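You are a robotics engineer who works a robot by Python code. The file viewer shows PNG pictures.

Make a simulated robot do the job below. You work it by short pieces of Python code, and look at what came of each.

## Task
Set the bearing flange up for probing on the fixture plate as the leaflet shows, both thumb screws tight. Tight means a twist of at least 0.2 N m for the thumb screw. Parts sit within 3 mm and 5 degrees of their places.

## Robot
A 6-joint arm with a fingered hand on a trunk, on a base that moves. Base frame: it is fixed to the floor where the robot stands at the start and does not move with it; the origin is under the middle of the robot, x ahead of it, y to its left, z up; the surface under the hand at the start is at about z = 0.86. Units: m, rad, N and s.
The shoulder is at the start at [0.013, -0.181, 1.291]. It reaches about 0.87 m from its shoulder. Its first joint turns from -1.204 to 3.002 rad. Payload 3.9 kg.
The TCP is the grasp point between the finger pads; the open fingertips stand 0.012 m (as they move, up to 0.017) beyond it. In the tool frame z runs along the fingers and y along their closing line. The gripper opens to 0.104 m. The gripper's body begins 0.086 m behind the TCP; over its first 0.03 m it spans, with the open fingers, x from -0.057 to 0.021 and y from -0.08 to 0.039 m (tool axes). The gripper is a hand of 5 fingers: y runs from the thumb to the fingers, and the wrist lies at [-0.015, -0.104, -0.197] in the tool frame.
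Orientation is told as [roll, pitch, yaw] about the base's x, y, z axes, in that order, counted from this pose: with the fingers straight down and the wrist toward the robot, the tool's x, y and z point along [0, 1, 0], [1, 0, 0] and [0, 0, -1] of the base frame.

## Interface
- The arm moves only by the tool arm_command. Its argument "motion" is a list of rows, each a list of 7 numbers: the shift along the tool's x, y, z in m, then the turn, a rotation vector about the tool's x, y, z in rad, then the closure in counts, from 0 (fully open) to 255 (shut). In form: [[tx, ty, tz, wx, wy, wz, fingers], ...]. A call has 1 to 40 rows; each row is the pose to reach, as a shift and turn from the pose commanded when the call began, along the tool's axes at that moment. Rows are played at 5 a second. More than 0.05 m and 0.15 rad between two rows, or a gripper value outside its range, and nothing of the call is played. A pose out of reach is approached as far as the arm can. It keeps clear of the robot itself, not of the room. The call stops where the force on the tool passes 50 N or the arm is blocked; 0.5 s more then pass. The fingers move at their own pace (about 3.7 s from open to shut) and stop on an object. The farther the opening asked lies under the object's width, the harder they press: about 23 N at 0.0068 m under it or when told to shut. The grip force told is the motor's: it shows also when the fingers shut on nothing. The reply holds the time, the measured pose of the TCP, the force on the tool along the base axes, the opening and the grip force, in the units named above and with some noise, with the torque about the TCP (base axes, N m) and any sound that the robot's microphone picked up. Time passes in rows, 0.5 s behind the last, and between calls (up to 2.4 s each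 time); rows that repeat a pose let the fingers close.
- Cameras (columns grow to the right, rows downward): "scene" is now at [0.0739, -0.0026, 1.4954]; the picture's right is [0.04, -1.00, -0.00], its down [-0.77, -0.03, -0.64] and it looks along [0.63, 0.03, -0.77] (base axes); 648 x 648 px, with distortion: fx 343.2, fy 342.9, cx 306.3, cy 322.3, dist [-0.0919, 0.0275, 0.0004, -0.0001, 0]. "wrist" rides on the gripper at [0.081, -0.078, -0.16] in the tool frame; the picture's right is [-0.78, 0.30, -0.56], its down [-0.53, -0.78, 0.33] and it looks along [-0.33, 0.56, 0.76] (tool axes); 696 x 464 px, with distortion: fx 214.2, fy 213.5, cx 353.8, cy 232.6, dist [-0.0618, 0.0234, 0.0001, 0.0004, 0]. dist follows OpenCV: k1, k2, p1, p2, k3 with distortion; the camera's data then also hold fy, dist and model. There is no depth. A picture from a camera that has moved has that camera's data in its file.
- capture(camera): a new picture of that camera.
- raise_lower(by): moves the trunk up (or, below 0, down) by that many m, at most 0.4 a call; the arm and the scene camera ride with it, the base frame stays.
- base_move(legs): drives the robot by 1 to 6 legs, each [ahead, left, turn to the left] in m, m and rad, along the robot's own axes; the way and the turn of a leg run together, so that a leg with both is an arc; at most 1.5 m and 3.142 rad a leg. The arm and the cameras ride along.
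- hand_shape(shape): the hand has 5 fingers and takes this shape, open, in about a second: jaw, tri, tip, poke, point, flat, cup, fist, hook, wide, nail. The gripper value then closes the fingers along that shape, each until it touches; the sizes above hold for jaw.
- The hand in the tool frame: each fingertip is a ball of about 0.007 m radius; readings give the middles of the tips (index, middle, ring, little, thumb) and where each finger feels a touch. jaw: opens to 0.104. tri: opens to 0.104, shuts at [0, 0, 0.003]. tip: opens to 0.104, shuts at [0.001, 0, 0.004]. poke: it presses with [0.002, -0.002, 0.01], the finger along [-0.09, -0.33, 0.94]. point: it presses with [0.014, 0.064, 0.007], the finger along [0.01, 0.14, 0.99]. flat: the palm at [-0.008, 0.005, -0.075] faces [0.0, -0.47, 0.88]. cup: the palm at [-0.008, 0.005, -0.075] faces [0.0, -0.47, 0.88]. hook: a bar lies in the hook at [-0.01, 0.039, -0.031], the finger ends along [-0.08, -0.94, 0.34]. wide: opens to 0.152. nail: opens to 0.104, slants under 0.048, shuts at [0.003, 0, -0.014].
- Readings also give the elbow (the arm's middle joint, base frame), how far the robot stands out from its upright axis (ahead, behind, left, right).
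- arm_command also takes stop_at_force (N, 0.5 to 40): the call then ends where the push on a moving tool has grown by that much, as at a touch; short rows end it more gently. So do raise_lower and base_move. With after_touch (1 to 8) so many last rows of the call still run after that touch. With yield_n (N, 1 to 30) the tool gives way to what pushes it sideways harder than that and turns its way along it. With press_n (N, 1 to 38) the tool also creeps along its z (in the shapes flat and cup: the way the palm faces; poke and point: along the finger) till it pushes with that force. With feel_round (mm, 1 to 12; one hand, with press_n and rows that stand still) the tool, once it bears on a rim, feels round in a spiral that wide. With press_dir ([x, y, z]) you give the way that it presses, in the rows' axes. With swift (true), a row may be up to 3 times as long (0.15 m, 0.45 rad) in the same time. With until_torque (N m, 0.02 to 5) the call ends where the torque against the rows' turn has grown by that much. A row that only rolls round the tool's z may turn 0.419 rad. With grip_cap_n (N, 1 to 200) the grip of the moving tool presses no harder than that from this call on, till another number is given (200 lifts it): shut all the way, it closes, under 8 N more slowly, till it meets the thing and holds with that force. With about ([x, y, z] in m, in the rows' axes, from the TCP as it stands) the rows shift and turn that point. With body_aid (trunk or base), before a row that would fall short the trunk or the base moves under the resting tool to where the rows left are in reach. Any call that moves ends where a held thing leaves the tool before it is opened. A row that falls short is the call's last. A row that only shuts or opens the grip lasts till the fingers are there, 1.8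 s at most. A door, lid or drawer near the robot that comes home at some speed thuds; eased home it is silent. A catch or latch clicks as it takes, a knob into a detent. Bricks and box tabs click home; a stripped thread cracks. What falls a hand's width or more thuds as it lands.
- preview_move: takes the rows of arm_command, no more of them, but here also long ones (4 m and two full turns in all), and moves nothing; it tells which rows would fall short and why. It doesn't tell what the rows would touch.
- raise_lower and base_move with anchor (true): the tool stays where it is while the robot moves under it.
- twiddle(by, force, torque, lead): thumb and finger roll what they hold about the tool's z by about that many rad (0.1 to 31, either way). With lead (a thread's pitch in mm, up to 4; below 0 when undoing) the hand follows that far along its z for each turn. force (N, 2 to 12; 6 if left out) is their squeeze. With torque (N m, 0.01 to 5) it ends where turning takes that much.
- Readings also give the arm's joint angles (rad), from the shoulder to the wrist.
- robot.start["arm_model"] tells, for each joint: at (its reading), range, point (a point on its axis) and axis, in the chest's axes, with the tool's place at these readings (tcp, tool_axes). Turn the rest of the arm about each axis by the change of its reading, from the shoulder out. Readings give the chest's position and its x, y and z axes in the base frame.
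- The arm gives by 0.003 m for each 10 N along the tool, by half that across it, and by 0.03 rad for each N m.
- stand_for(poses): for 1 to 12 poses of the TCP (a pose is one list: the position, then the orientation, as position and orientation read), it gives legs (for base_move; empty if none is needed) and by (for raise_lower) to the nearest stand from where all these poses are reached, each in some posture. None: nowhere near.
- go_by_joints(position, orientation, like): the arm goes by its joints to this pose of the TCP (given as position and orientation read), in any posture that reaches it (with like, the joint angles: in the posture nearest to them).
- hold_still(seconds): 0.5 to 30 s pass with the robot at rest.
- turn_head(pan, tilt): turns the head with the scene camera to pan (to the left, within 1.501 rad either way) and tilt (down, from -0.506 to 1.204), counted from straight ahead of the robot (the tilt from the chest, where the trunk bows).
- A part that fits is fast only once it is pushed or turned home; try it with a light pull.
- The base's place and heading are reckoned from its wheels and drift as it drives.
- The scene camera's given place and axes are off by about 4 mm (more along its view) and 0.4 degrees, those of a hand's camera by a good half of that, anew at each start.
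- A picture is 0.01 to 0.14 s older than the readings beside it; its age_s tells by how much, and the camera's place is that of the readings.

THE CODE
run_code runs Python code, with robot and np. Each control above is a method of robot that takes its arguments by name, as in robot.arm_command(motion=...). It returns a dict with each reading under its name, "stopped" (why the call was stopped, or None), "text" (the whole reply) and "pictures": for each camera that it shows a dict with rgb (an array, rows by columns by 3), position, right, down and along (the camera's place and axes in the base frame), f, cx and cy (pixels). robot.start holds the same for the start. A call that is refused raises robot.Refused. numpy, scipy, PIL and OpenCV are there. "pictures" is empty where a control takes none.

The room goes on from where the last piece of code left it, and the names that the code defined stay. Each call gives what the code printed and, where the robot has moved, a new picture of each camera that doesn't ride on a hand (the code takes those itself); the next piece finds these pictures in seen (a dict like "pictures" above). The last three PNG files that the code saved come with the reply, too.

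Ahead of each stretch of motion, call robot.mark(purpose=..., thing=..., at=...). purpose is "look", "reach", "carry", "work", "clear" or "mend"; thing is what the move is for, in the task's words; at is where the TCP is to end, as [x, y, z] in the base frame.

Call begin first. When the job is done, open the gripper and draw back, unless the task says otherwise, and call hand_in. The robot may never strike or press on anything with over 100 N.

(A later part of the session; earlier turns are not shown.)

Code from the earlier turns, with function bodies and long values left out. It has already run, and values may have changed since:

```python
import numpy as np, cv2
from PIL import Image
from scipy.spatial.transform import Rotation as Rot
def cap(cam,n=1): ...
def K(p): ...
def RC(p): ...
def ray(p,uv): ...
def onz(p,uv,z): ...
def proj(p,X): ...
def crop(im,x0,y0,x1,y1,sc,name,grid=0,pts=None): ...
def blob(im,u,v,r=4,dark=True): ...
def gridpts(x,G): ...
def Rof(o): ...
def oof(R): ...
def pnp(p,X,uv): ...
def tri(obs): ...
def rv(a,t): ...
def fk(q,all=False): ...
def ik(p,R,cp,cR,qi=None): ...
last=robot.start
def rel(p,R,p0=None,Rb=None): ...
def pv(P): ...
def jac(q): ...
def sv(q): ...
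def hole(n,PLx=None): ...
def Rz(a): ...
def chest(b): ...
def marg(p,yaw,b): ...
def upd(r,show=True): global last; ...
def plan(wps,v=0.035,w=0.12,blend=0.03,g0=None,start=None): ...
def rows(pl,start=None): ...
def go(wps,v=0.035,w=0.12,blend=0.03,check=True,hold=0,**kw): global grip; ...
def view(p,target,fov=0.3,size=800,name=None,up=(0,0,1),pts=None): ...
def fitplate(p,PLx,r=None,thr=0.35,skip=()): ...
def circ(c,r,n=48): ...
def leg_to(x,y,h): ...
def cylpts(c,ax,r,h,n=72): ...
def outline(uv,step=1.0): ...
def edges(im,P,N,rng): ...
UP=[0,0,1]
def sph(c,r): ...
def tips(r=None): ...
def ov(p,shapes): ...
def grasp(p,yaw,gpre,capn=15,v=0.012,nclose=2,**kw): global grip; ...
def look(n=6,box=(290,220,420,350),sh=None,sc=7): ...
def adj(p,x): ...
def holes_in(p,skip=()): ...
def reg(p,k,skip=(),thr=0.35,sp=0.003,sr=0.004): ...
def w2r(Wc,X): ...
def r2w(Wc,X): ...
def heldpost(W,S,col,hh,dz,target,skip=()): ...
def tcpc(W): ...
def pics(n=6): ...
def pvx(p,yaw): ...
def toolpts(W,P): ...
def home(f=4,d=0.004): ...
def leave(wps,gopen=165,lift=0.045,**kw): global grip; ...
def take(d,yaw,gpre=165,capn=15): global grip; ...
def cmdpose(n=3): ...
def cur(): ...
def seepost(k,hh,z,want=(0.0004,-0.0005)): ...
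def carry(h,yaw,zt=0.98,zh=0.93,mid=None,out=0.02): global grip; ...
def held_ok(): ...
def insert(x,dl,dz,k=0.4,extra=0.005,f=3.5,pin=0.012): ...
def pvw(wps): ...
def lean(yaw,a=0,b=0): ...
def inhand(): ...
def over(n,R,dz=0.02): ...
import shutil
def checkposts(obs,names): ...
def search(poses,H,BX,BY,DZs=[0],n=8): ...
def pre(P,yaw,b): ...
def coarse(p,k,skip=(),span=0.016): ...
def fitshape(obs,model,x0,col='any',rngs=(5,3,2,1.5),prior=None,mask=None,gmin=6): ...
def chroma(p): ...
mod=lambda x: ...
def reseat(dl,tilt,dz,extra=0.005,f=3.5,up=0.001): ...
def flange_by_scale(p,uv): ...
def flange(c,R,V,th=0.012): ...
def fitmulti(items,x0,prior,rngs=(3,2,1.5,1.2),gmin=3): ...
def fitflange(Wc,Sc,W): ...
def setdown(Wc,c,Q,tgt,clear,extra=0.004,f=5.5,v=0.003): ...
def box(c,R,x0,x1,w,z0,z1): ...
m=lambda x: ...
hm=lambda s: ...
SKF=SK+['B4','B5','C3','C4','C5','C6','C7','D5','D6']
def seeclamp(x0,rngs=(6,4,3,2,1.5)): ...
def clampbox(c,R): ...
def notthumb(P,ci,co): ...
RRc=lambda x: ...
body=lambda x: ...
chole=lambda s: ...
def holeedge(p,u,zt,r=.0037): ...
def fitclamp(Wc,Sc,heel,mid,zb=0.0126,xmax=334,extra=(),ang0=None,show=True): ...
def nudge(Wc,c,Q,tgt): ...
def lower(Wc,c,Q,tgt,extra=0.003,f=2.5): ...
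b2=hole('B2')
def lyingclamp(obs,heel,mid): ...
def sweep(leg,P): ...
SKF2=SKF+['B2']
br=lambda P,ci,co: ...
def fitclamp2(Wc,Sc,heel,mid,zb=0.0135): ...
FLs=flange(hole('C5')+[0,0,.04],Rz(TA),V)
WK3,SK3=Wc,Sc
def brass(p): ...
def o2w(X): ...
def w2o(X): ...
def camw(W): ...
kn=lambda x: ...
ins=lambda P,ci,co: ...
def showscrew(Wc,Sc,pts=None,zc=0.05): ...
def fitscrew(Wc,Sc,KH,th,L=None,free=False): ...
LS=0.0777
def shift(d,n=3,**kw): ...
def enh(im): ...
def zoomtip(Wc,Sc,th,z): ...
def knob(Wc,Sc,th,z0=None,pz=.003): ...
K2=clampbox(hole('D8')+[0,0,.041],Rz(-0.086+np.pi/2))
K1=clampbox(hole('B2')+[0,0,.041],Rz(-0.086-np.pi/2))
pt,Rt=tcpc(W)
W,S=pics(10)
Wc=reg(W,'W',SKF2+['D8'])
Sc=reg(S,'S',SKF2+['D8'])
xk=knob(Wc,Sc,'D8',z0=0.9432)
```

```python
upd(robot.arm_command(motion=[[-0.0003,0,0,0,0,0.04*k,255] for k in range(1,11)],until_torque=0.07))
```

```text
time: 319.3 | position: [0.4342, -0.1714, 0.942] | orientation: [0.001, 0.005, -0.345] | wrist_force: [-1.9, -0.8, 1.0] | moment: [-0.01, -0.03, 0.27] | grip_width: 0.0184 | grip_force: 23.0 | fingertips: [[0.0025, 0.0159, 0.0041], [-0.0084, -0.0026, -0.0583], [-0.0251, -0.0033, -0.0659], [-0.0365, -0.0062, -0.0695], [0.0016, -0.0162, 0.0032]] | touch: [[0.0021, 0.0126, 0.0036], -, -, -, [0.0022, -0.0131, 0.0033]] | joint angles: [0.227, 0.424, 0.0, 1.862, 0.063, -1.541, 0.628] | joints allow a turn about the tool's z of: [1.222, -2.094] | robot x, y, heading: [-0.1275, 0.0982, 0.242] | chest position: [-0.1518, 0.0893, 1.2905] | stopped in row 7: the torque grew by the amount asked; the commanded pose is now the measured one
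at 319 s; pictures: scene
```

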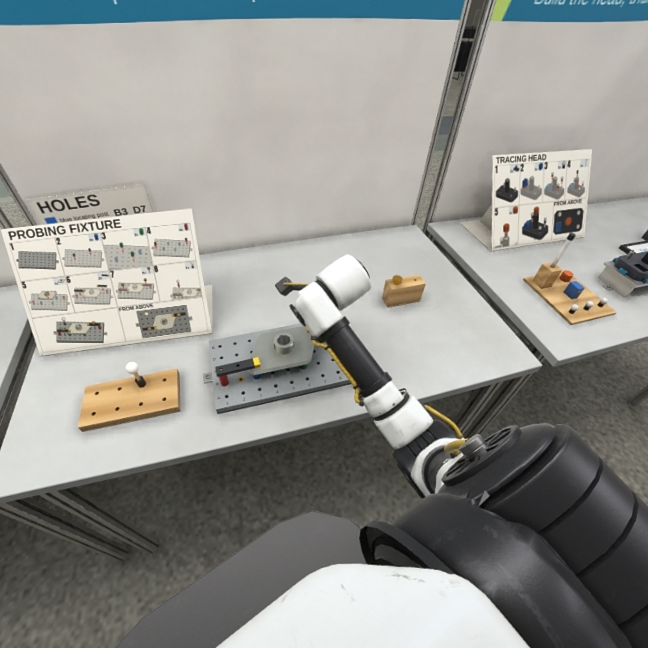

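```python
g=np.array([0.5072,-0.4055,0.9403])
robot.mark(purpose='reach',thing='second thumb screw',at=list(g))
leave([([g[0],g[1],0.985],-0.4,150),([g[0],g[1],0.964],-0.4,150)],gopen=150,lift=0.04,blend=0.018)
W,S=pics(); p,R=cur(); pa=(tcpc(W)[0]+last['position'])*0.4+0.2*p; Wa=adj(W,np.r_[pa-tcpc(W)[0],0,0,0])
x,e,D=fitmulti([(brass(Wa),kn,1,ins)],[0.5064,-0.4047,.9422,.012,.011],[.005,.005,.0001,.001,.002]); print(x,e,p,pa)
crop(W['rgb'],290,220,400,330,6,'w.png',10,ov(Wa,[kn(x)]))
Sc=reg(S,'S',SKF2+['D8']); crop(S['rgb'],195,295,375,420,6,'s.png',20,ov(Sc,[FLs,K1,K2]))
```

```text
time: 322.8 | position: [0.5098, -0.4049, 0.9652] | orientation: [-0.001, 0.003, -0.401] | wrist_force: [0.0, 0.0, -0.3] | moment: [0.0, 0.02, -0.01] | grip_width: 0.0434 | grip_force: 0.1 | fingertips: [[0.0, 0.0288, 0.0036], [-0.0091, -0.0041, -0.0478], [-0.0248, -0.007, -0.056], [-0.036, -0.0091, -0.0628], [-0.0001, -0.0295, 0.0028]] | joint angles: [0.473, 0.852, 0.0, 1.21, 0.518, -1.178, 0.391] | joints allow a turn about the tool's z of: [1.222, -0.873] | robot x, y, heading: [-0.1275, 0.0983, 0.242] | chest position: [-0.152, 0.088, 1.2903]
[ 0.5068 -0.4049  0.9422  0.0121  0.0106] 0.12984814408827106 [ 0.5072 -0.4055  0.9643] [ 0.5089 -0.4053  0.9651]
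 reg S 19 [ 0.0011  0.0037  0.0018 -0.0052  0.0051  0.0064] 0.087
at 323 s; pictures: scene, w.png, s.png
```

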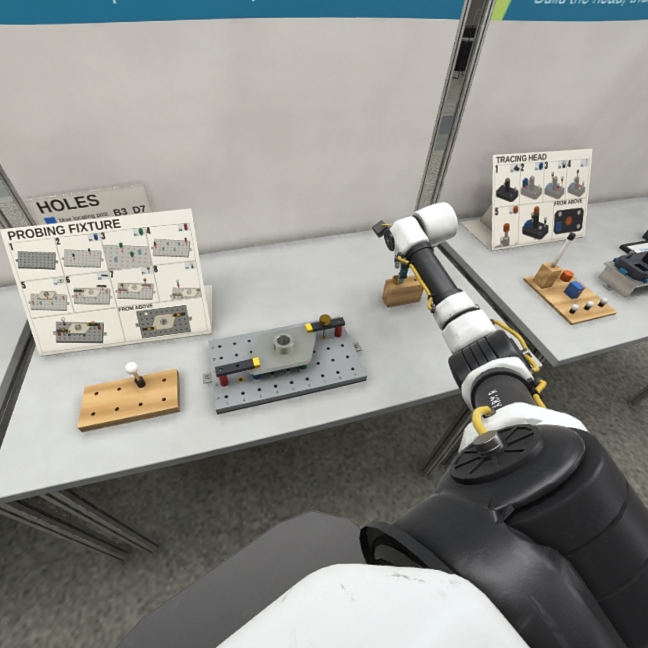

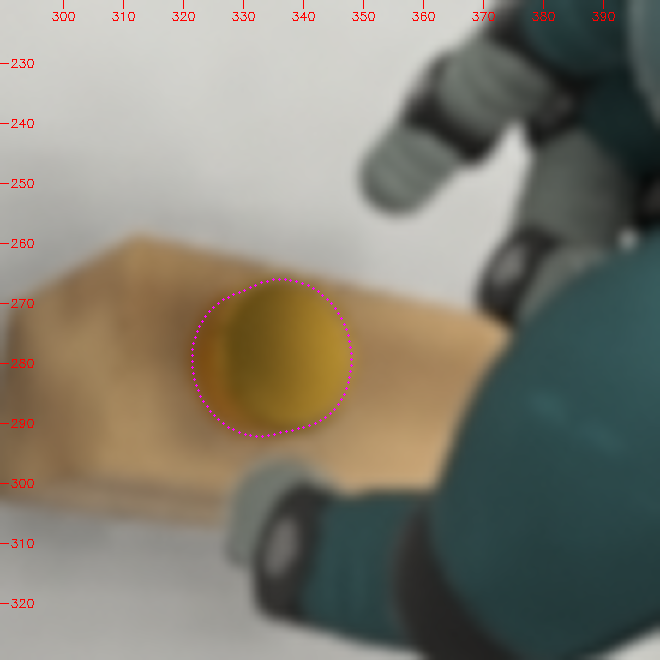

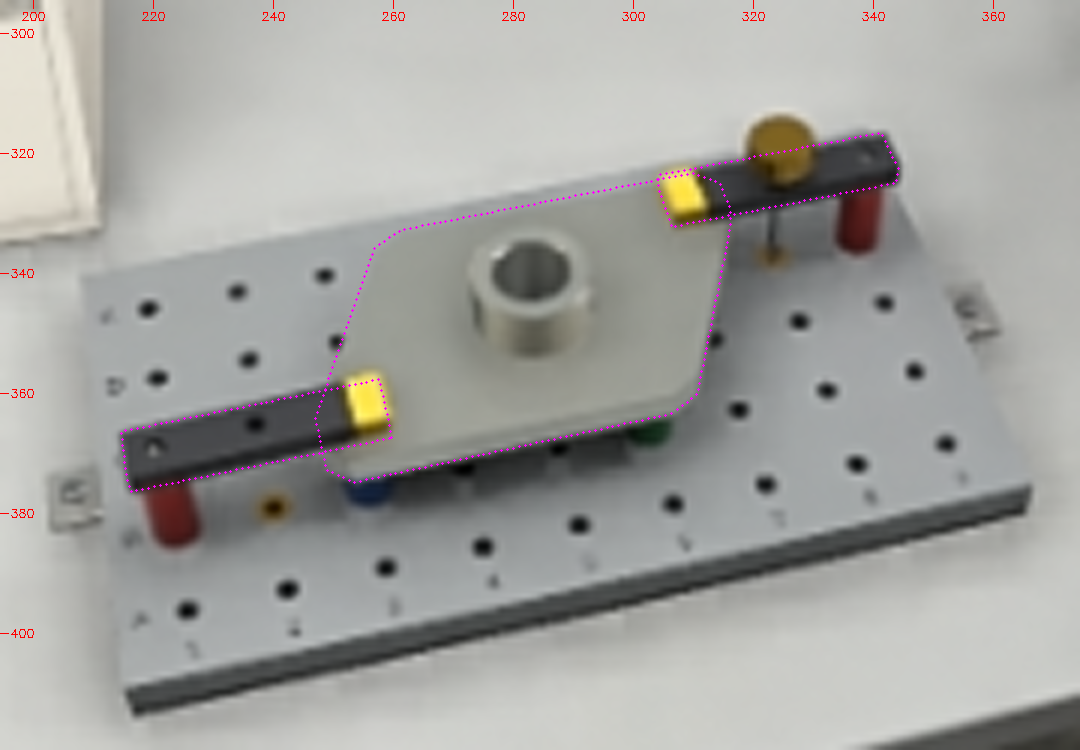

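```python
bl=np.array([0.4457,0.2599,0.9]); e2=hole('E2')
for b in ([-0.125,0.42,0.08,0],[-0.14,0.40,0.12,0],[-0.14,0.38,0.2,0],[-0.15,0.40,0.2,0]):
    b=np.array(b); print(b,[round(marg(pp,y,b)[0],1) for pp,y in [(b2+[0,0,.155],.8),(b2+[0,0,.063],.8),(b2+[0,0,.063],-.7),(bl,.5),(bl+[0,0,.1],.5),(e2+[0,0,.02],.2),(e2+[0,0,.1],.2)]])
d=np.array([0.5067,-0.4049,0.9402])-p-R@[0.0,-0.0012,0]; print(d)
zg=take(d,-0.4,gpre=150,capn=8); print(zg); held_ok()
W,S=pics(); crop(W['rgb'],310,235,400,315,6,'w.png',10);
```

```text
[-0.125  0.42   0.08   0.   ] [np.float64(0.6), np.float64(0.9), np.float64(1.9), np.float64(1.5), np.float64(1.6), np.float64(1.6), np.float64(1.7)]
[-0.14  0.4   0.12  0.  ] [np.float64(0.6), np.float64(1.0), np.float64(1.9), np.float64(1.5), np.float64(1.8), np.float64(1.6), np.float64(1.7)]
[-0.14  0.38  0.2   0.  ] [np.float64(0.1), np.float64(0.6), np.float64(1.6), np.float64(1.8), np.float64(1.8), np.float64(1.7), np.float64(1.6)]
[-0.15  0.4   0.2   0.  ] [np.float64(0.0), np.float64(0.5), np.float64(1.5), np.float64(2.2), np.float64(1.9), np.float64(1.5), np.float64(1.5)]
[ 0.0006  0.0002 -0.0241]
time: 326.6 | position: [0.5074, -0.4044, 0.9388] | orientation: [-0.001, 0.001, -0.401] | wrist_force: [2.6, -1.3, -1.1] | mean force: [0.92, -0.53, 0.12] | moment: [-0.05, -0.05, -0.01] | grip_width: 0.0208 | grip_force: 8.3 | fingertips: [[0.0014, 0.0153, 0.0037], [-0.0093, -0.0027, -0.0577], [-0.0254, -0.0053, -0.0655], [-0.0377, -0.0058, -0.0695], [0.0, -0.0201, 0.003]] | touch: [[0.0001, 0.0114, 0.0034], -, -, -, [0.0013, -0.015, 0.003]] | joint angles: [0.456, 0.824, 0.0, 1.169, 0.497, -1.121, 0.386] | joints allow a turn about the tool's z of: [1.222, -0.698] | robot x, y, heading: [-0.1275, 0.0983, 0.242] | chest position: [-0.1508, 0.0872, 1.2901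]
0.9387123539650402
at 327 s; pictures: scene, w.png
```

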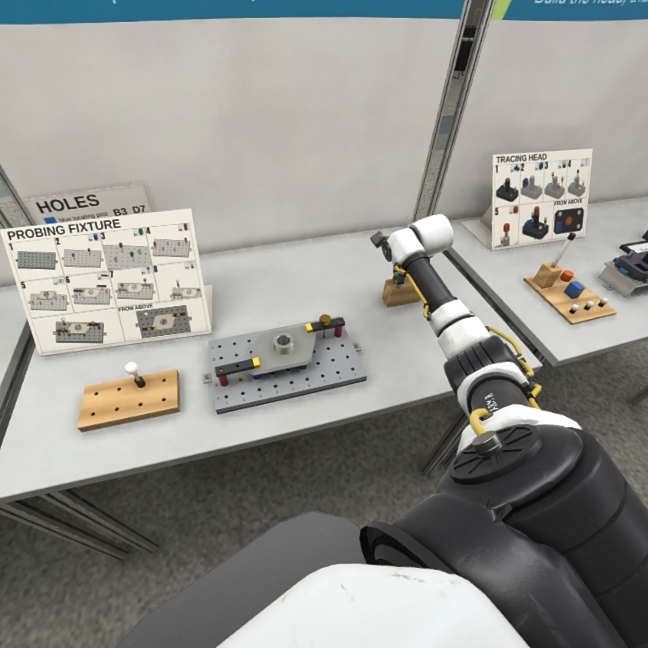

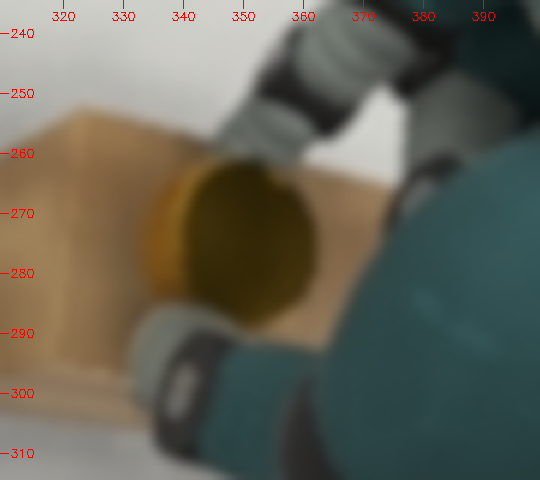

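```python
BE=np.array([-0.145,0.39,0.09]); tb=w2o(hole('B2'))+[0,-0.001,0]
robot.mark(purpose='carry',thing='second thumb screw',at=[tb[0],tb[1],0.949])
P,yw=pre([tb[0],tb[1],1.036],0.8,BE); print(P,yw)
p,R=cur()
pl=[(p+[0,0,a],R,255) for a in (0.003,0.011,0.022,0.034,0.046,0.058,0.070,0.081)]
pl+=plan([([p[0],p[1],1.03],R,255),(P,yw,255)],v=0.028,w=0.11,blend=0.012,start=pl[-1][:2])
rw=rows(pl); tx=robot.preview_move(motion=rw)['text']; assert tx.startswith('every'),tx
upd(robot.arm_command(motion=rw)); held_ok()
upd(robot.base_move(legs=[leg_to(*BE)]))
W,S=pics(10); SKG=SKF+['D8']; coarse(W,'W',SKG); Wc=reg(W,'W',SKG); coarse(S,'S',SKG); Sc=reg(S,'S',SKG)
xk1=lyingclamp([Wc,Sc,WK3,SK3],'B1','B2'); shutil.copy('w.png','w0.png'); KH1=xk1[:3]+[0,0,.008]
xs,tip=fitscrew(Wc,Sc,KH1,'B2'); print(cur()[0],tcpc(W)[0],last['position'])
```

```text
[ 0.4474 -0.1637  1.036 ] 0.9520000000000001
time: 331.6 | position: [0.4469, -0.1623, 1.0358] | orientation: [0.005, 0.003, 0.952] | wrist_force: [-0.1, -0.1, -0.8] | moment: [0.02, 0.04, 0.0] | grip_width: 0.0192 | grip_force: 7.9 | fingertips: [[0.0002, 0.0152, 0.0044], [-0.0097, -0.0025, -0.0597], [-0.0254, -0.0053, -0.0655], [-0.0368, -0.006, -0.0696], [0.0014, -0.0208, 0.0035]] | touch: [[0.0006, 0.0106, 0.0044], -, -, -, [0.0006, -0.0155, 0.003]] | joint angles: [0.475, 0.836, 0.0, 1.73, 1.234, -1.574, -0.469] | joints allow a turn about the tool's z of: [2.094, -0.524] | robot x, y, heading: [-0.1275, 0.0983, 0.242] | chest position: [-0.1504, 0.0886, 1.2906]
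time: 334.1 | position: [0.3872, 0.042, 1.0356] | orientation: [0.004, 0.003, 0.796] | wrist_force: [0.8, -0.6, -0.9] | moment: [-0.01, -0.02, 0.01] | grip_width: 0.0195 | grip_force: 8.2 | fingertips: [[0.0002, 0.0152, 0.0044], [-0.0097, -0.0025, -0.0597], [-0.0254, -0.0053, -0.0655], [-0.0368, -0.006, -0.0696], [0.0, -0.0201, 0.0025]] | touch: [[-0.0005, 0.0113, 0.0043], -, -, -, [0.0013, -0.0152, 0.0034]] | joint angles: [0.476, 0.836, 0.0, 1.73, 1.232, -1.576, -0.466] | robot x, y, heading: [-0.1419, 0.3902, 0.093] | chest position: [-0.167, 0.3817, 1.2897]
 reg W 11 [ 0.0007  0.0085  0.0004 -0.0021 -0.0036  0.0116] 0.105
 reg S 17 [-0.0071  0.0041 -0.0006 -0.0057  0.0014  0.0092] 0.103
clamp [ 0.3879  0.0531  0.9199  0.0076  0.0008 -1.6531  0.0001  0.0033] 0.26 dyaw -0.0037
hole bottoms - aims mm [[0.1 0.  1.7]
 [0.2 0.  1.4]]
screw [0.3863 0.0488 1.0382 0.0306 0.008  0.0112 0.0099 0.0026 0.0777] 0.18
tip - clamp hole [-3.9 -5.  32.6]  tip - thread [-3.7 -5.  82.1]  top - thread [ -1.3  -4.3 159.7]
[0.3866 0.04   1.0357] [0.3869 0.0416 1.0364] [0.3872, 0.042, 1.0356]
at 334 s; pictures: scene, w0.png, w.png
```

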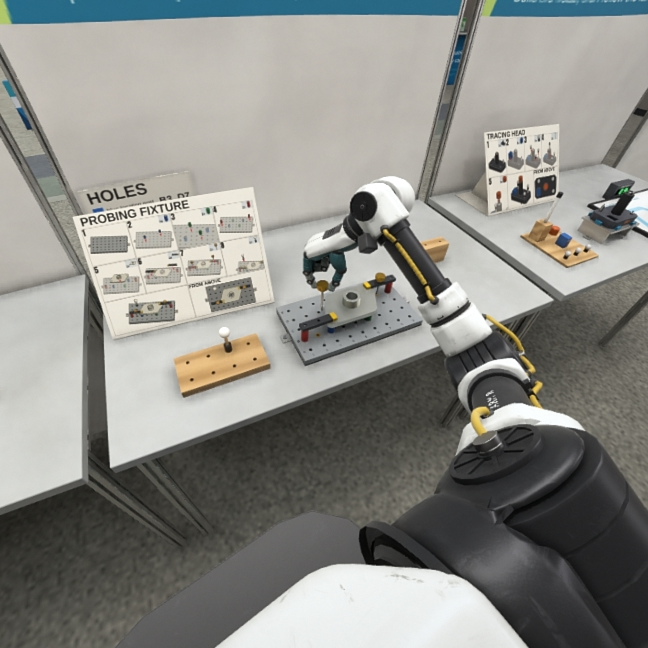

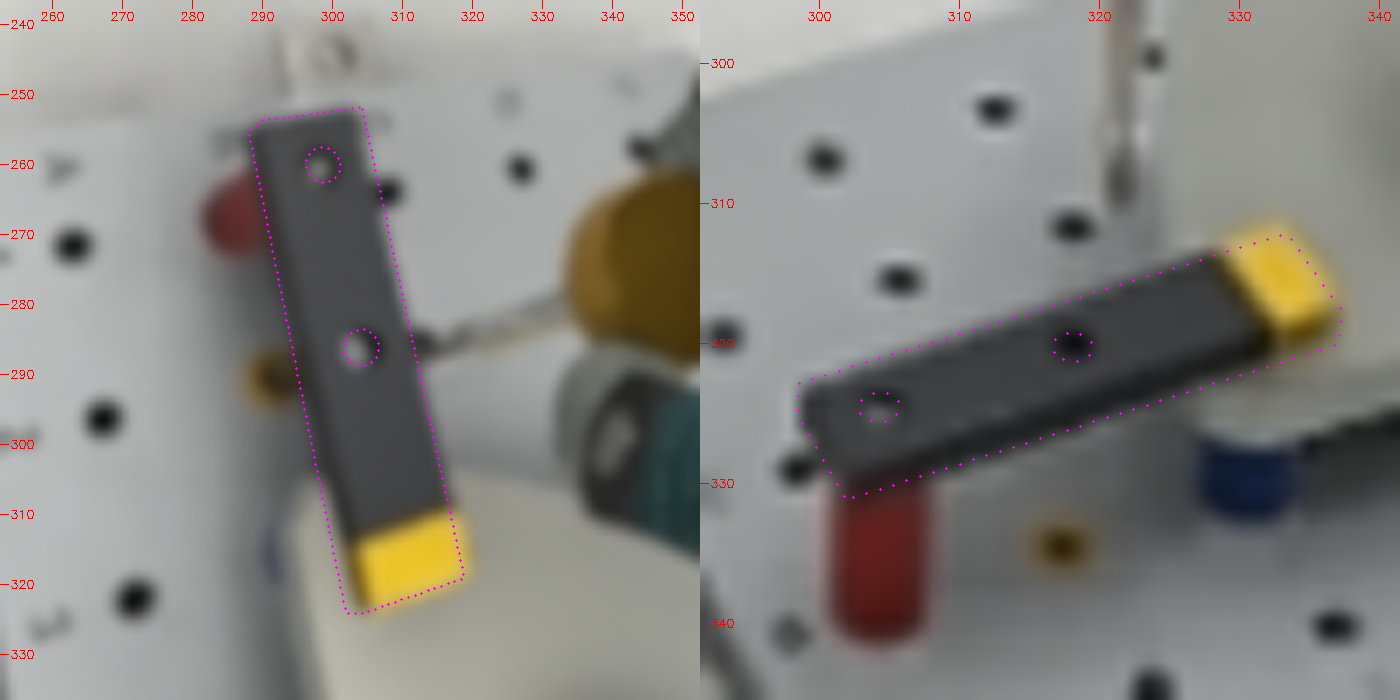

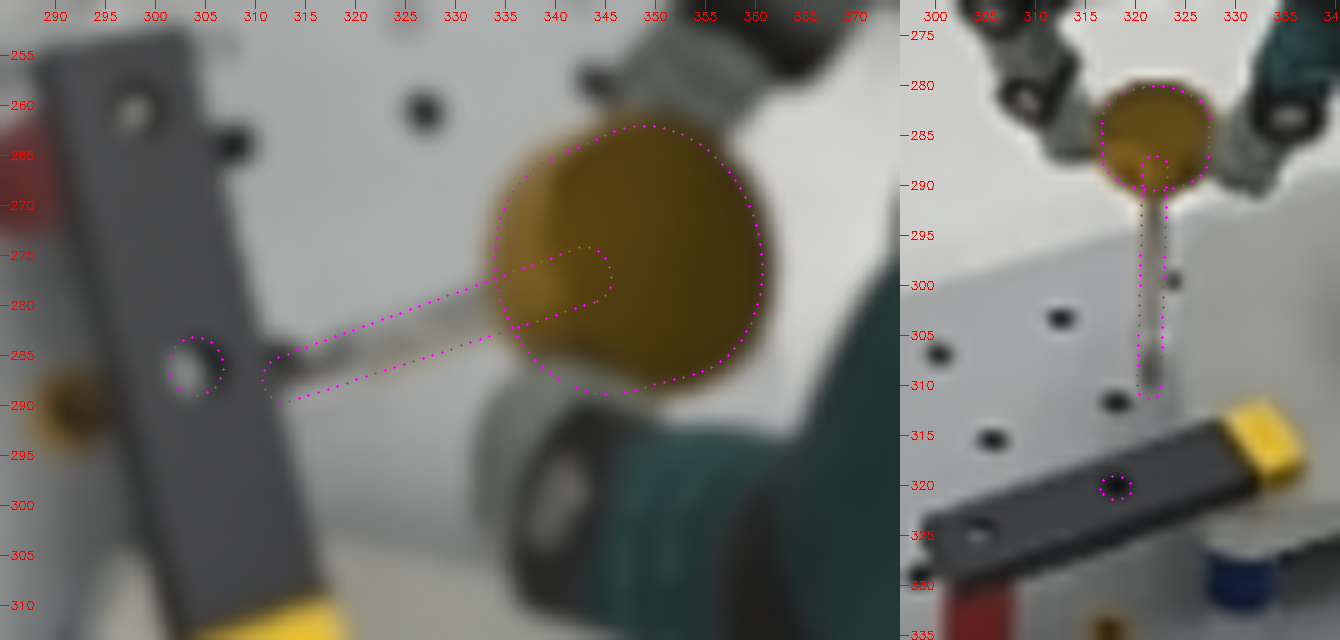

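```python
p,R=cur()
go([(p+[0.0024,0.0056,-0.027],R,255)],v=0.008)
W,S=pics(12); Wc=reg(W,'W',SKG); Sc=reg(S,'S',SKG); xs,tip=fitscrew(Wc,Sc,KH1,'B2'); print(cur()[0],tcpc(W)[0],last['position']); shutil.copy('w.png','w0.png')
def zoomat(Wc,Sc,c,z,r0=.0037):
    out=[]
    for q in (Wc,Sc):
        u,v=proj(q,c+[0,0,.008])[0].astype(int); im=q['rgb']; sub=im[v-12:v+12,u-12:u+12]; im=(im-sub.min())/(sub.max()-sub.min())*255
        out.append(crop(im,u-12,v-12,u+12,v+12,24,'w.png',2,ov(q,[cylpts(c+[0,0,z],UP,.0025,.04),circ(c,r0)])))
    Image.fromarray(np.hstack(out)).save('w.png')
zoomat(Wc,Sc,KH1,tip[2]-KH1[2])
```

```text
time: 335.7 | position: [0.3886, 0.0448, 1.0085] | orientation: [0.004, 0.001, 0.796] | wrist_force: [0.2, -0.7, -1.1] | moment: [-0.01, 0.03, 0.03] | grip_width: 0.0194 | grip_force: 7.5 | fingertips: [[0.0002, 0.0152, 0.0044], [-0.0097, -0.0025, -0.0597], [-0.0254, -0.0053, -0.0655], [-0.0368, -0.006, -0.0696], [0.0011, -0.0201, 0.0031]] | touch: [[-0.0003, 0.0117, 0.0034], -, -, -, [0.0014, -0.0147, 0.0032]] | joint angles: [0.44, 0.794, 0.0, 1.712, 1.189, -1.541, -0.501] | joints allow a turn about the tool's z of: [2.269, -0.698] | robot x, y, heading: [-0.1418, 0.3901, 0.093] | chest position: [-0.1677, 0.3809, 1.2908]
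 reg W 8 [ 0.0015  0.0089  0.0007 -0.0026 -0.0035  0.0116] 0.071
 reg S 16 [-0.0074  0.0039 -0.0006 -0.0057  0.0014  0.0099] 0.11
screw [0.3878 0.0531 1.0105 0.0133 0.0215 0.0113 0.0099 0.0027 0.0777] 0.27
tip - clamp hole [-1.1 -1.7  4.9]  tip - thread [-0.8 -1.7 54.4]  top - thread [  0.2  -0.  132. ]
[0.3891 0.0457 1.0087] [0.388  0.0454 1.0081] [0.3886, 0.0448, 1.0085]
at 336 s; pictures: scene, w0.png, w.png
```

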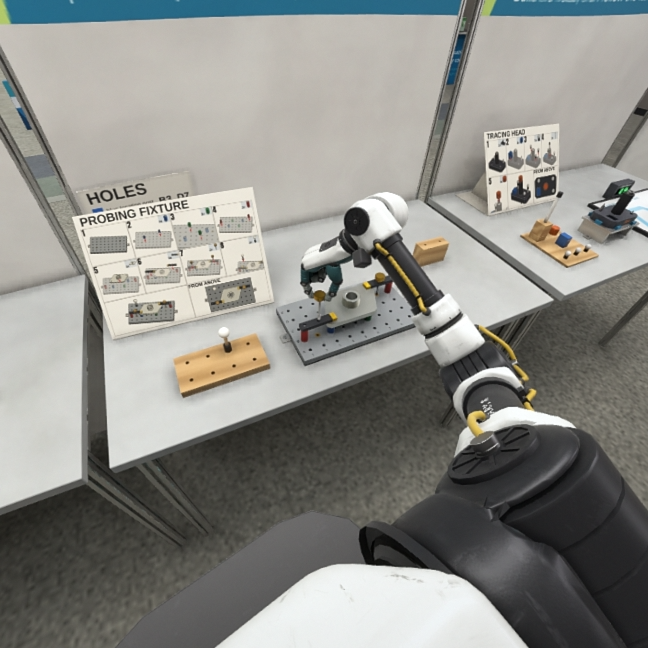

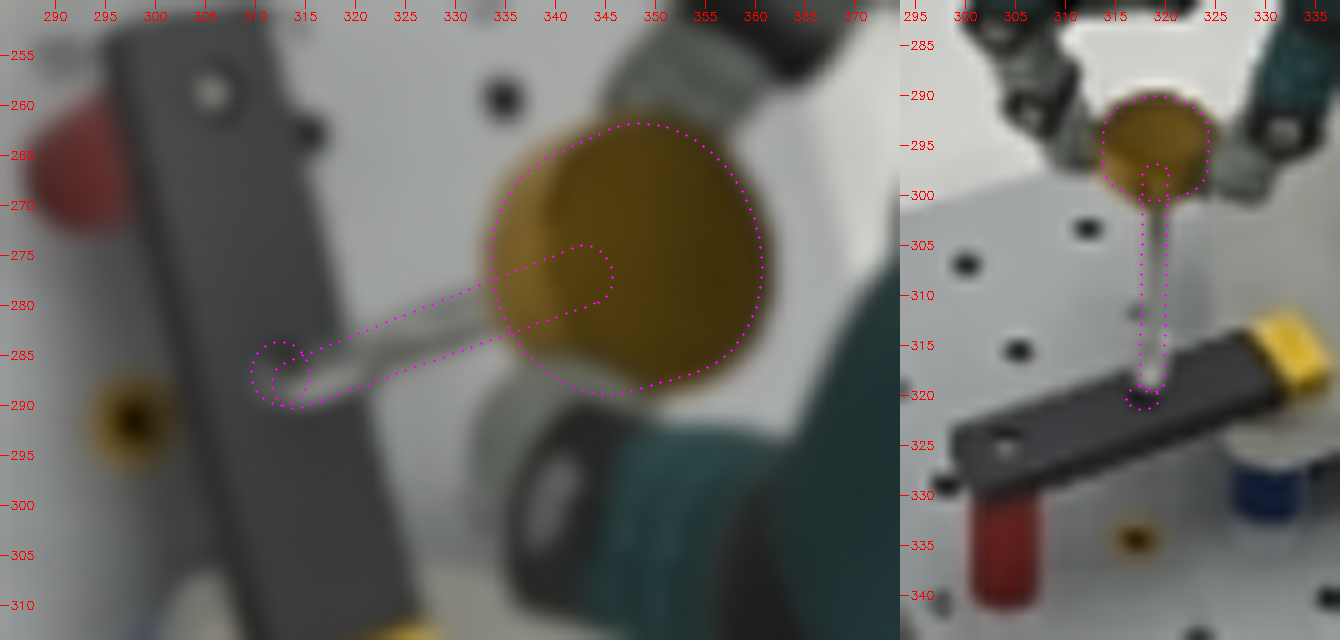

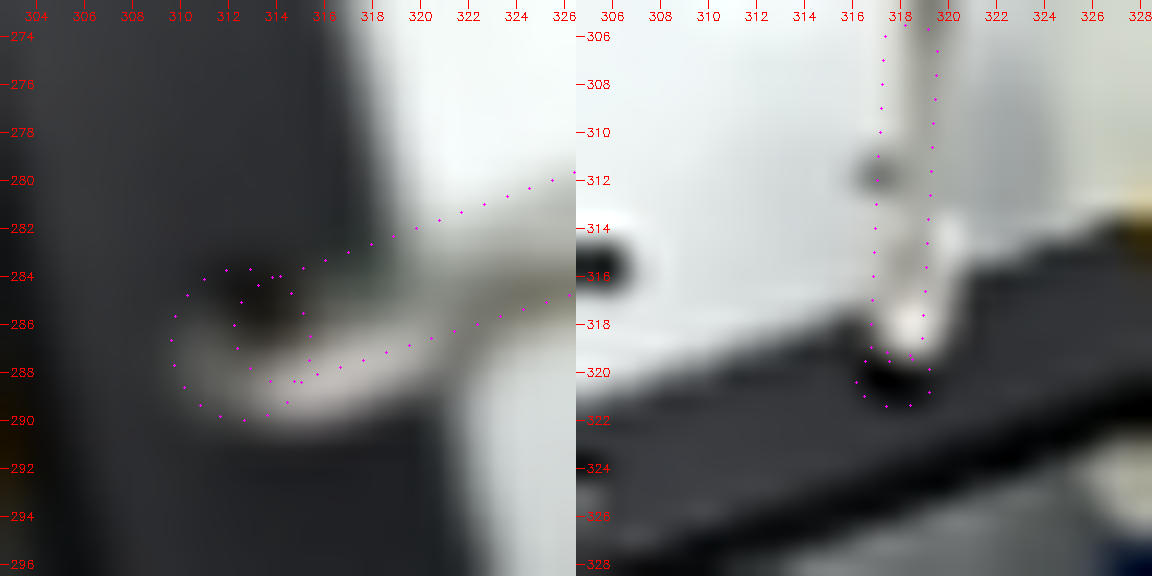

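```python
p,R=cur(); w=np.array([0.019,-0.008,0])
upd(robot.arm_command(motion=rows([(p+[0,0,-0.002*a],Rot.from_rotvec(w*a).as_matrix()@R,255) for a in (.6,1)]),stop_at_force=2))
W,S=pics(12); Wc=reg(W,'W',SKG); Sc=reg(S,'S',SKG); xs,tip=fitscrew(Wc,Sc,KH1,'B2'); print(cur()[0],tcpc(W)[0],last['position']); zoomat(Wc,Sc,KH1,tip[2]-KH1[2])
```

```text
time: 336.9 | position: [0.3868, 0.0473, 1.0062] | orientation: [0.011, -0.015, 0.797] | wrist_force: [-0.2, -0.1, -0.1] | moment: [-0.01, 0.01, 0.02] | grip_width: 0.0194 | grip_force: 7.9 | fingertips: [[0.0002, 0.0152, 0.0044], [-0.0097, -0.0025, -0.0597], [-0.0254, -0.0053, -0.0655], [-0.0368, -0.006, -0.0696], [0.0011, -0.0201, 0.0031]] | touch: [[0.0008, 0.0103, 0.004], -, -, -, [0.0, -0.0152, 0.0033]] | joint angles: [0.428, 0.806, 0.0, 1.71, 1.211, -1.515, -0.501] | joints allow a turn about the tool's z of: [2.269, -0.698] | robot x, y, heading: [-0.1418, 0.3901, 0.093] | chest position: [-0.1678, 0.3809, 1.2908]
 reg W 8 [ 0.0016  0.0095 -0.0004 -0.0012 -0.0052  0.0126] 0.124
 reg S 17 [-0.0077  0.0037 -0.0007 -0.0056  0.0011  0.01  ] 0.113
screw [ 0.3875  0.0536  1.0086 -0.008  -0.0007  0.0113  0.01    0.0027  0.0777] 0.25
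tip - clamp hole [0.3 0.5 3. ]  tip - thread [ 0.5  0.6 52.4]  top - thread [ -0.1   0.5 130.1]
[0.3891 0.0457 1.0067] [0.3873 0.0451 1.0074] [0.3868, 0.0473, 1.0062]
at 337 s; pictures: scene, w.png
```

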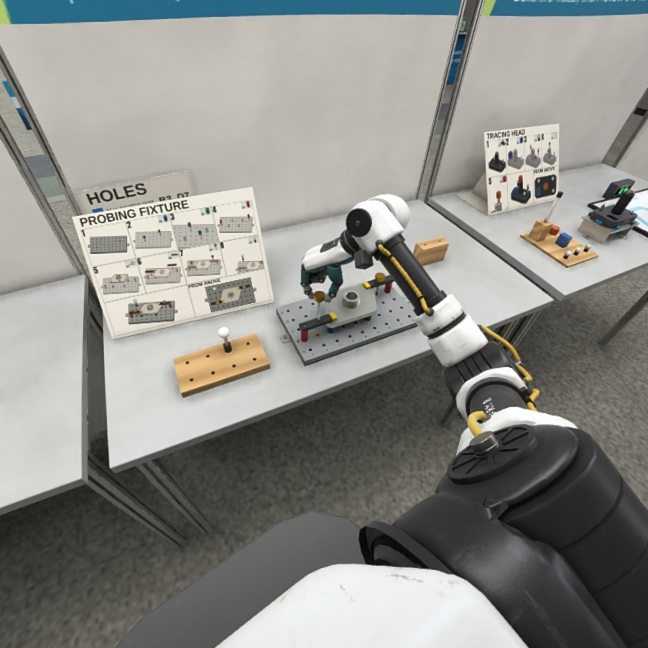

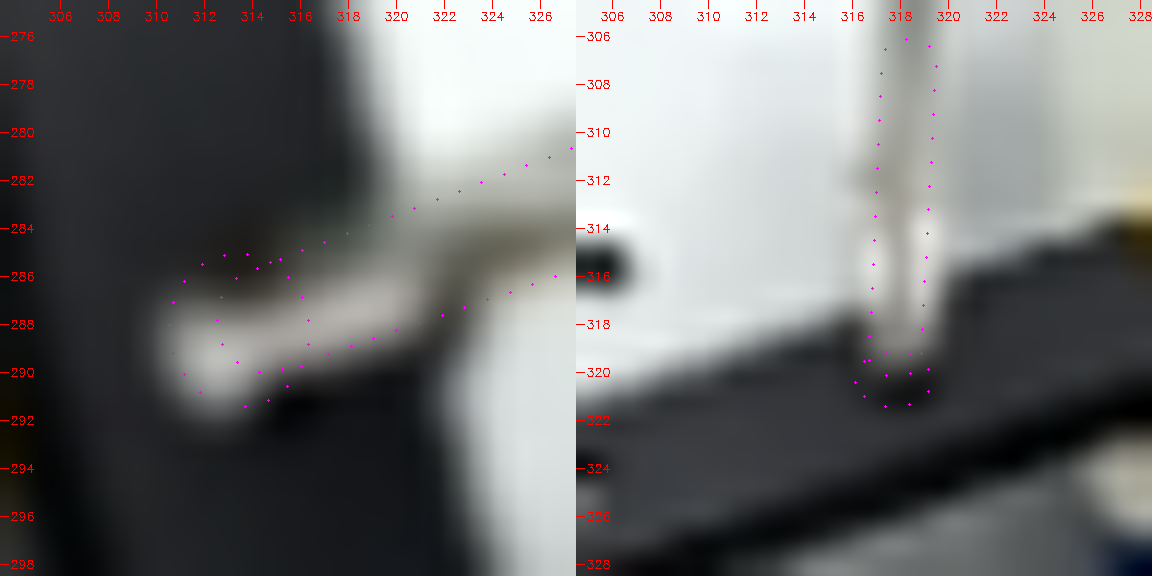

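```python
p,R=cur()
go([(p+[-0.0005,-0.0002,-0.002],R,255),(p+[-0.0006,-0.0002,-0.048],R,255)],v=0.0048,blend=0.001,stop_at_force=2)
W,S=pics(10); SKH=SKG+['B2']; Wc=reg(W,'W',SKH); Sc=reg(S,'S',SKH); xk=knob(Wc,Sc,'B2',pz=.0007); zoomtip(Wc,Sc,'B2',xk[2]-LS-0.8785); print(cur()[0])
```

```text
time: 340.0 | position: [0.3877, 0.0473, 0.9599] | orientation: [0.011, -0.015, 0.797] | wrist_force: [-0.4, -0.2, -0.3] | moment: [0.0, 0.0, -0.01] | grip_width: 0.0194 | grip_force: 8.1 | fingertips: [[0.0002, 0.0152, 0.0044], [-0.0097, -0.0025, -0.0597], [-0.0254, -0.0053, -0.0655], [-0.0368, -0.006, -0.0696], [0.0011, -0.0201, 0.0031]] | touch: [[-0.0007, 0.0108, 0.004], -, -, -, [0.0007, -0.015, 0.0026]] | joint angles: [0.372, 0.75, 0.0, 1.649, 1.159, -1.447, -0.583] | joints allow a turn about the tool's z of: [2.443, -0.873] | robot x, y, heading: [-0.1418, 0.3901, 0.093] | chest position: [-0.1678, 0.381, 1.2908]
 reg W 6 [-0.      0.0097  0.0011 -0.0009 -0.0048  0.0123] 0.054
 reg S 10 [-0.0082  0.004  -0.0014 -0.0065  0.0006  0.0107] 0.116
knob top - thread [ 0.4  0.5 81. ] [0.0125 0.0111] 0.21 TCP - thread [ 2.6  2.7 80.3]
[0.3884 0.0455 0.9587]
at 340 s; pictures: scene, k.png, w.png
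```

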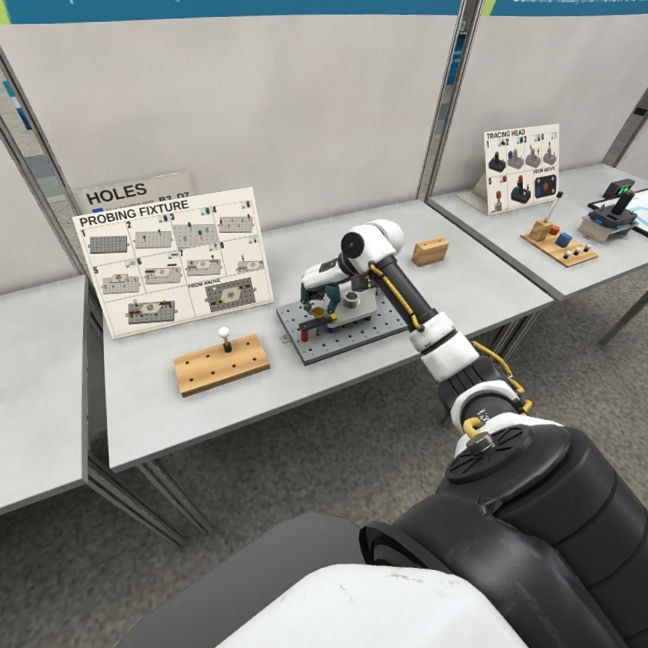

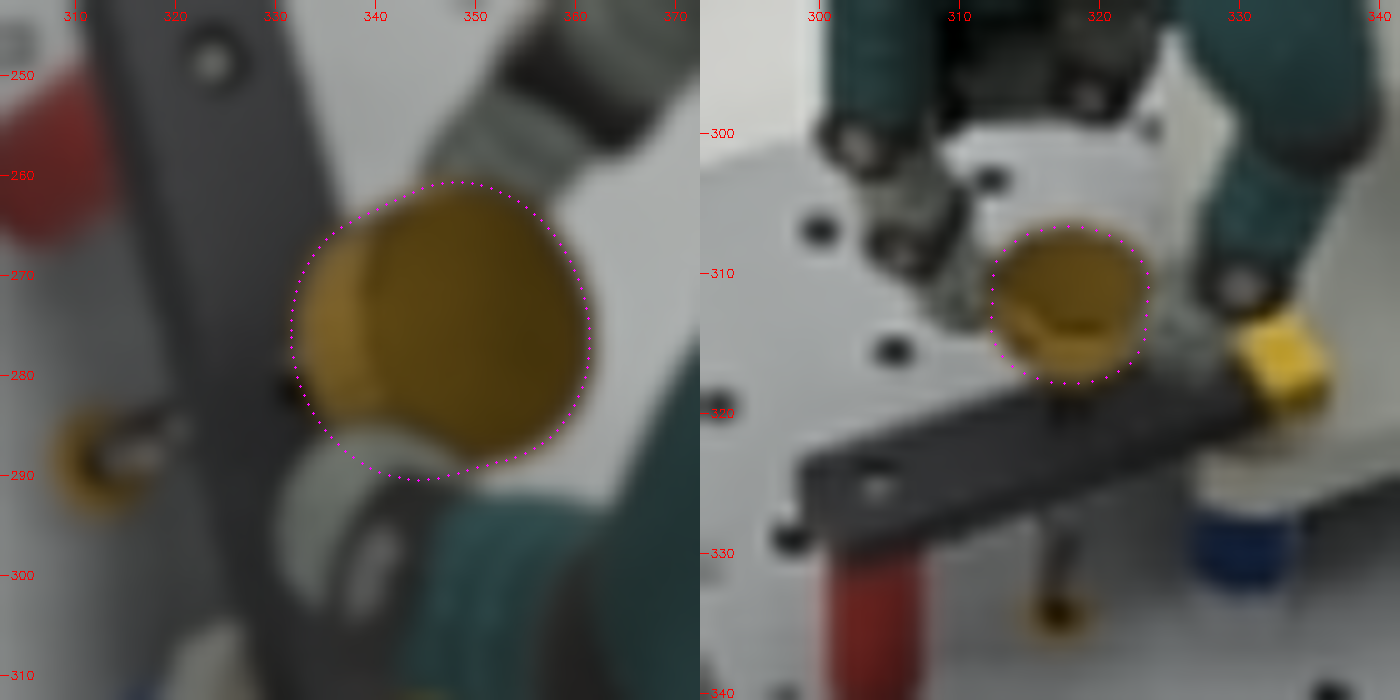

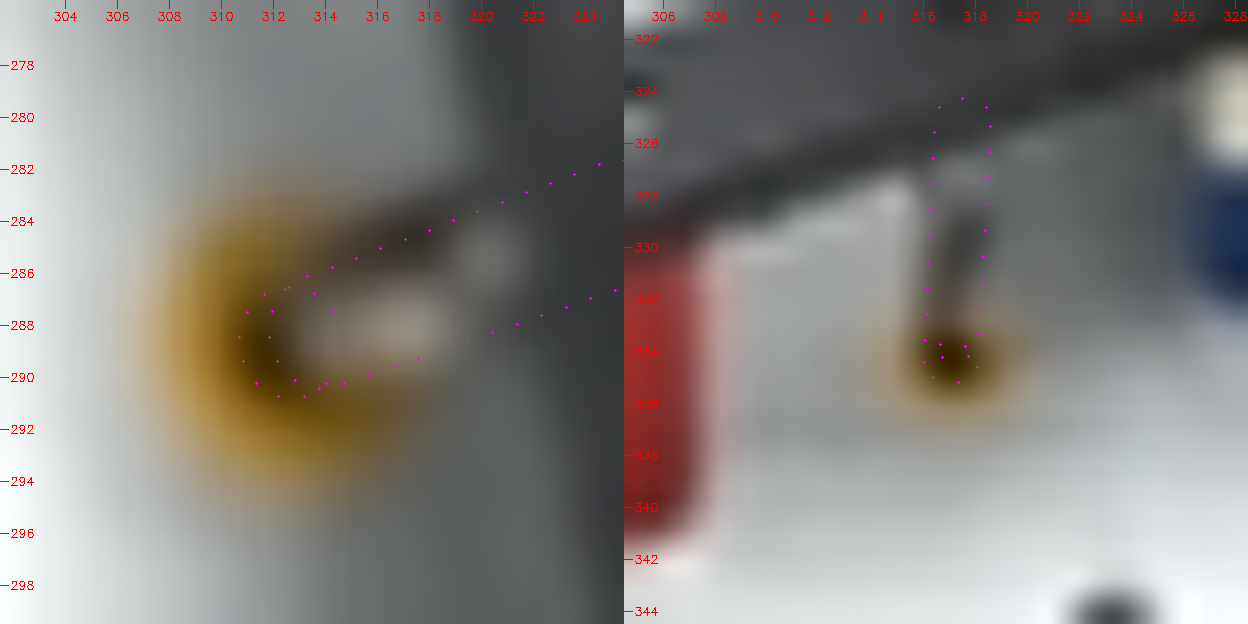

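```python
p,R=cur()
upd(robot.arm_command(motion=rows([(p+[-0.0002,-0.0005,-z],R,255) for z in np.arange(1,9)*0.002]),stop_at_force=2.5))
W,S=pics(10); Wc=reg(W,'W',SKH); Sc=reg(S,'S',SKH); xk=knob(Wc,Sc,'B2',pz=.0007); print(cur()[0]); shutil.copy('k.png','k0.png')
assert xk[2]-0.8785<0.0745
p,R=cur(); robot.mark(purpose='work',thing='second thumb screw',at=[p[0],p[1],0.941])
upd(robot.twiddle(by=20,lead=1.75,torque=0.05))
W,S=pics(10); Wc=reg(W,'W',SKH); Sc=reg(S,'S',SKH); xk=knob(Wc,Sc,'B2'); print(cur()[0],last['stopped'])
```

```text
time: 342.1 | position: [0.3884, 0.0446, 0.9475] | orientation: [0.011, -0.017, 0.797] | wrist_force: [0.0, 0.3, 0.0] | moment: [0.02, 0.02, 0.0] | grip_width: 0.02 | grip_force: 7.6 | fingertips: [[0.001, 0.0143, 0.0042], [-0.0097, -0.0025, -0.0597], [-0.0254, -0.0053, -0.0655], [-0.0368, -0.006, -0.0696], [0.0014, -0.0211, 0.0024]] | touch: [[0.0004, 0.0105, 0.0043], -, -, -, [0.0012, -0.0144, 0.0032]] | joint angles: [0.361, 0.74, 0.0, 1.634, 1.152, -1.431, -0.602] | joints allow a turn about the tool's z of: [2.618, -0.873] | robot x, y, heading: [-0.1418, 0.3901, 0.093] | chest position: [-0.168, 0.3812, 1.2908] | stopped in row 8: the force on the tool changed by as much as was asked; the commanded pose now lies on the row's line, as far along as the tool got
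 reg W 6 [ 0.0002  0.0082 -0.0001  0.0001 -0.0049  0.0114] 0.062
 reg S 10 [-0.009   0.0034 -0.0011 -0.006   0.0001  0.0115] 0.128
knob top - thread [-0.2 -0.  71.2] [0.0127 0.0111] 0.26 TCP - thread [ 2.2  2.1 70.3]
[0.3884 0.045  0.9475]
time: 395.5 | position: [0.3892, 0.046, 0.9421] | orientation: [0.011, -0.015, 0.797] | wrist_force: [0.0, 1.6, 0.1] | moment: [0.0, 0.0, 0.02] | grip_width: 0.0268 | grip_force: 0.0 | fingertips: [[0.0085, 0.0175, 0.0045], [-0.0088, -0.0034, -0.0502], [-0.0249, -0.0059, -0.0584], [-0.0368, -0.0074, -0.0653], [-0.0069, -0.0233, 0.003]] | joint angles: [0.358, 0.733, 0.0, 1.623, 1.145, -1.426, -0.613] | robot x, y, heading: [-0.1418, 0.3901, 0.093] | chest position: [-0.1679, 0.3811, 1.2908] | fingers rolled: 20.054 | strokes: 27
 reg W 6 [ 0.0002  0.0083  0.0006  0.0021 -0.0051  0.0116] 0.065
 reg S 10 [-0.0085  0.0038 -0.0015 -0.0064  0.0002  0.011 ] 0.106
knob top - thread [-0.8 -0.1 67.3] [0.0124 0.011 ] 0.19 TCP - thread [ 2.7  2.  65. ]
[0.3885 0.0451 0.9419] None
at 396 s; pictures: scene, k0.png, k.png
```

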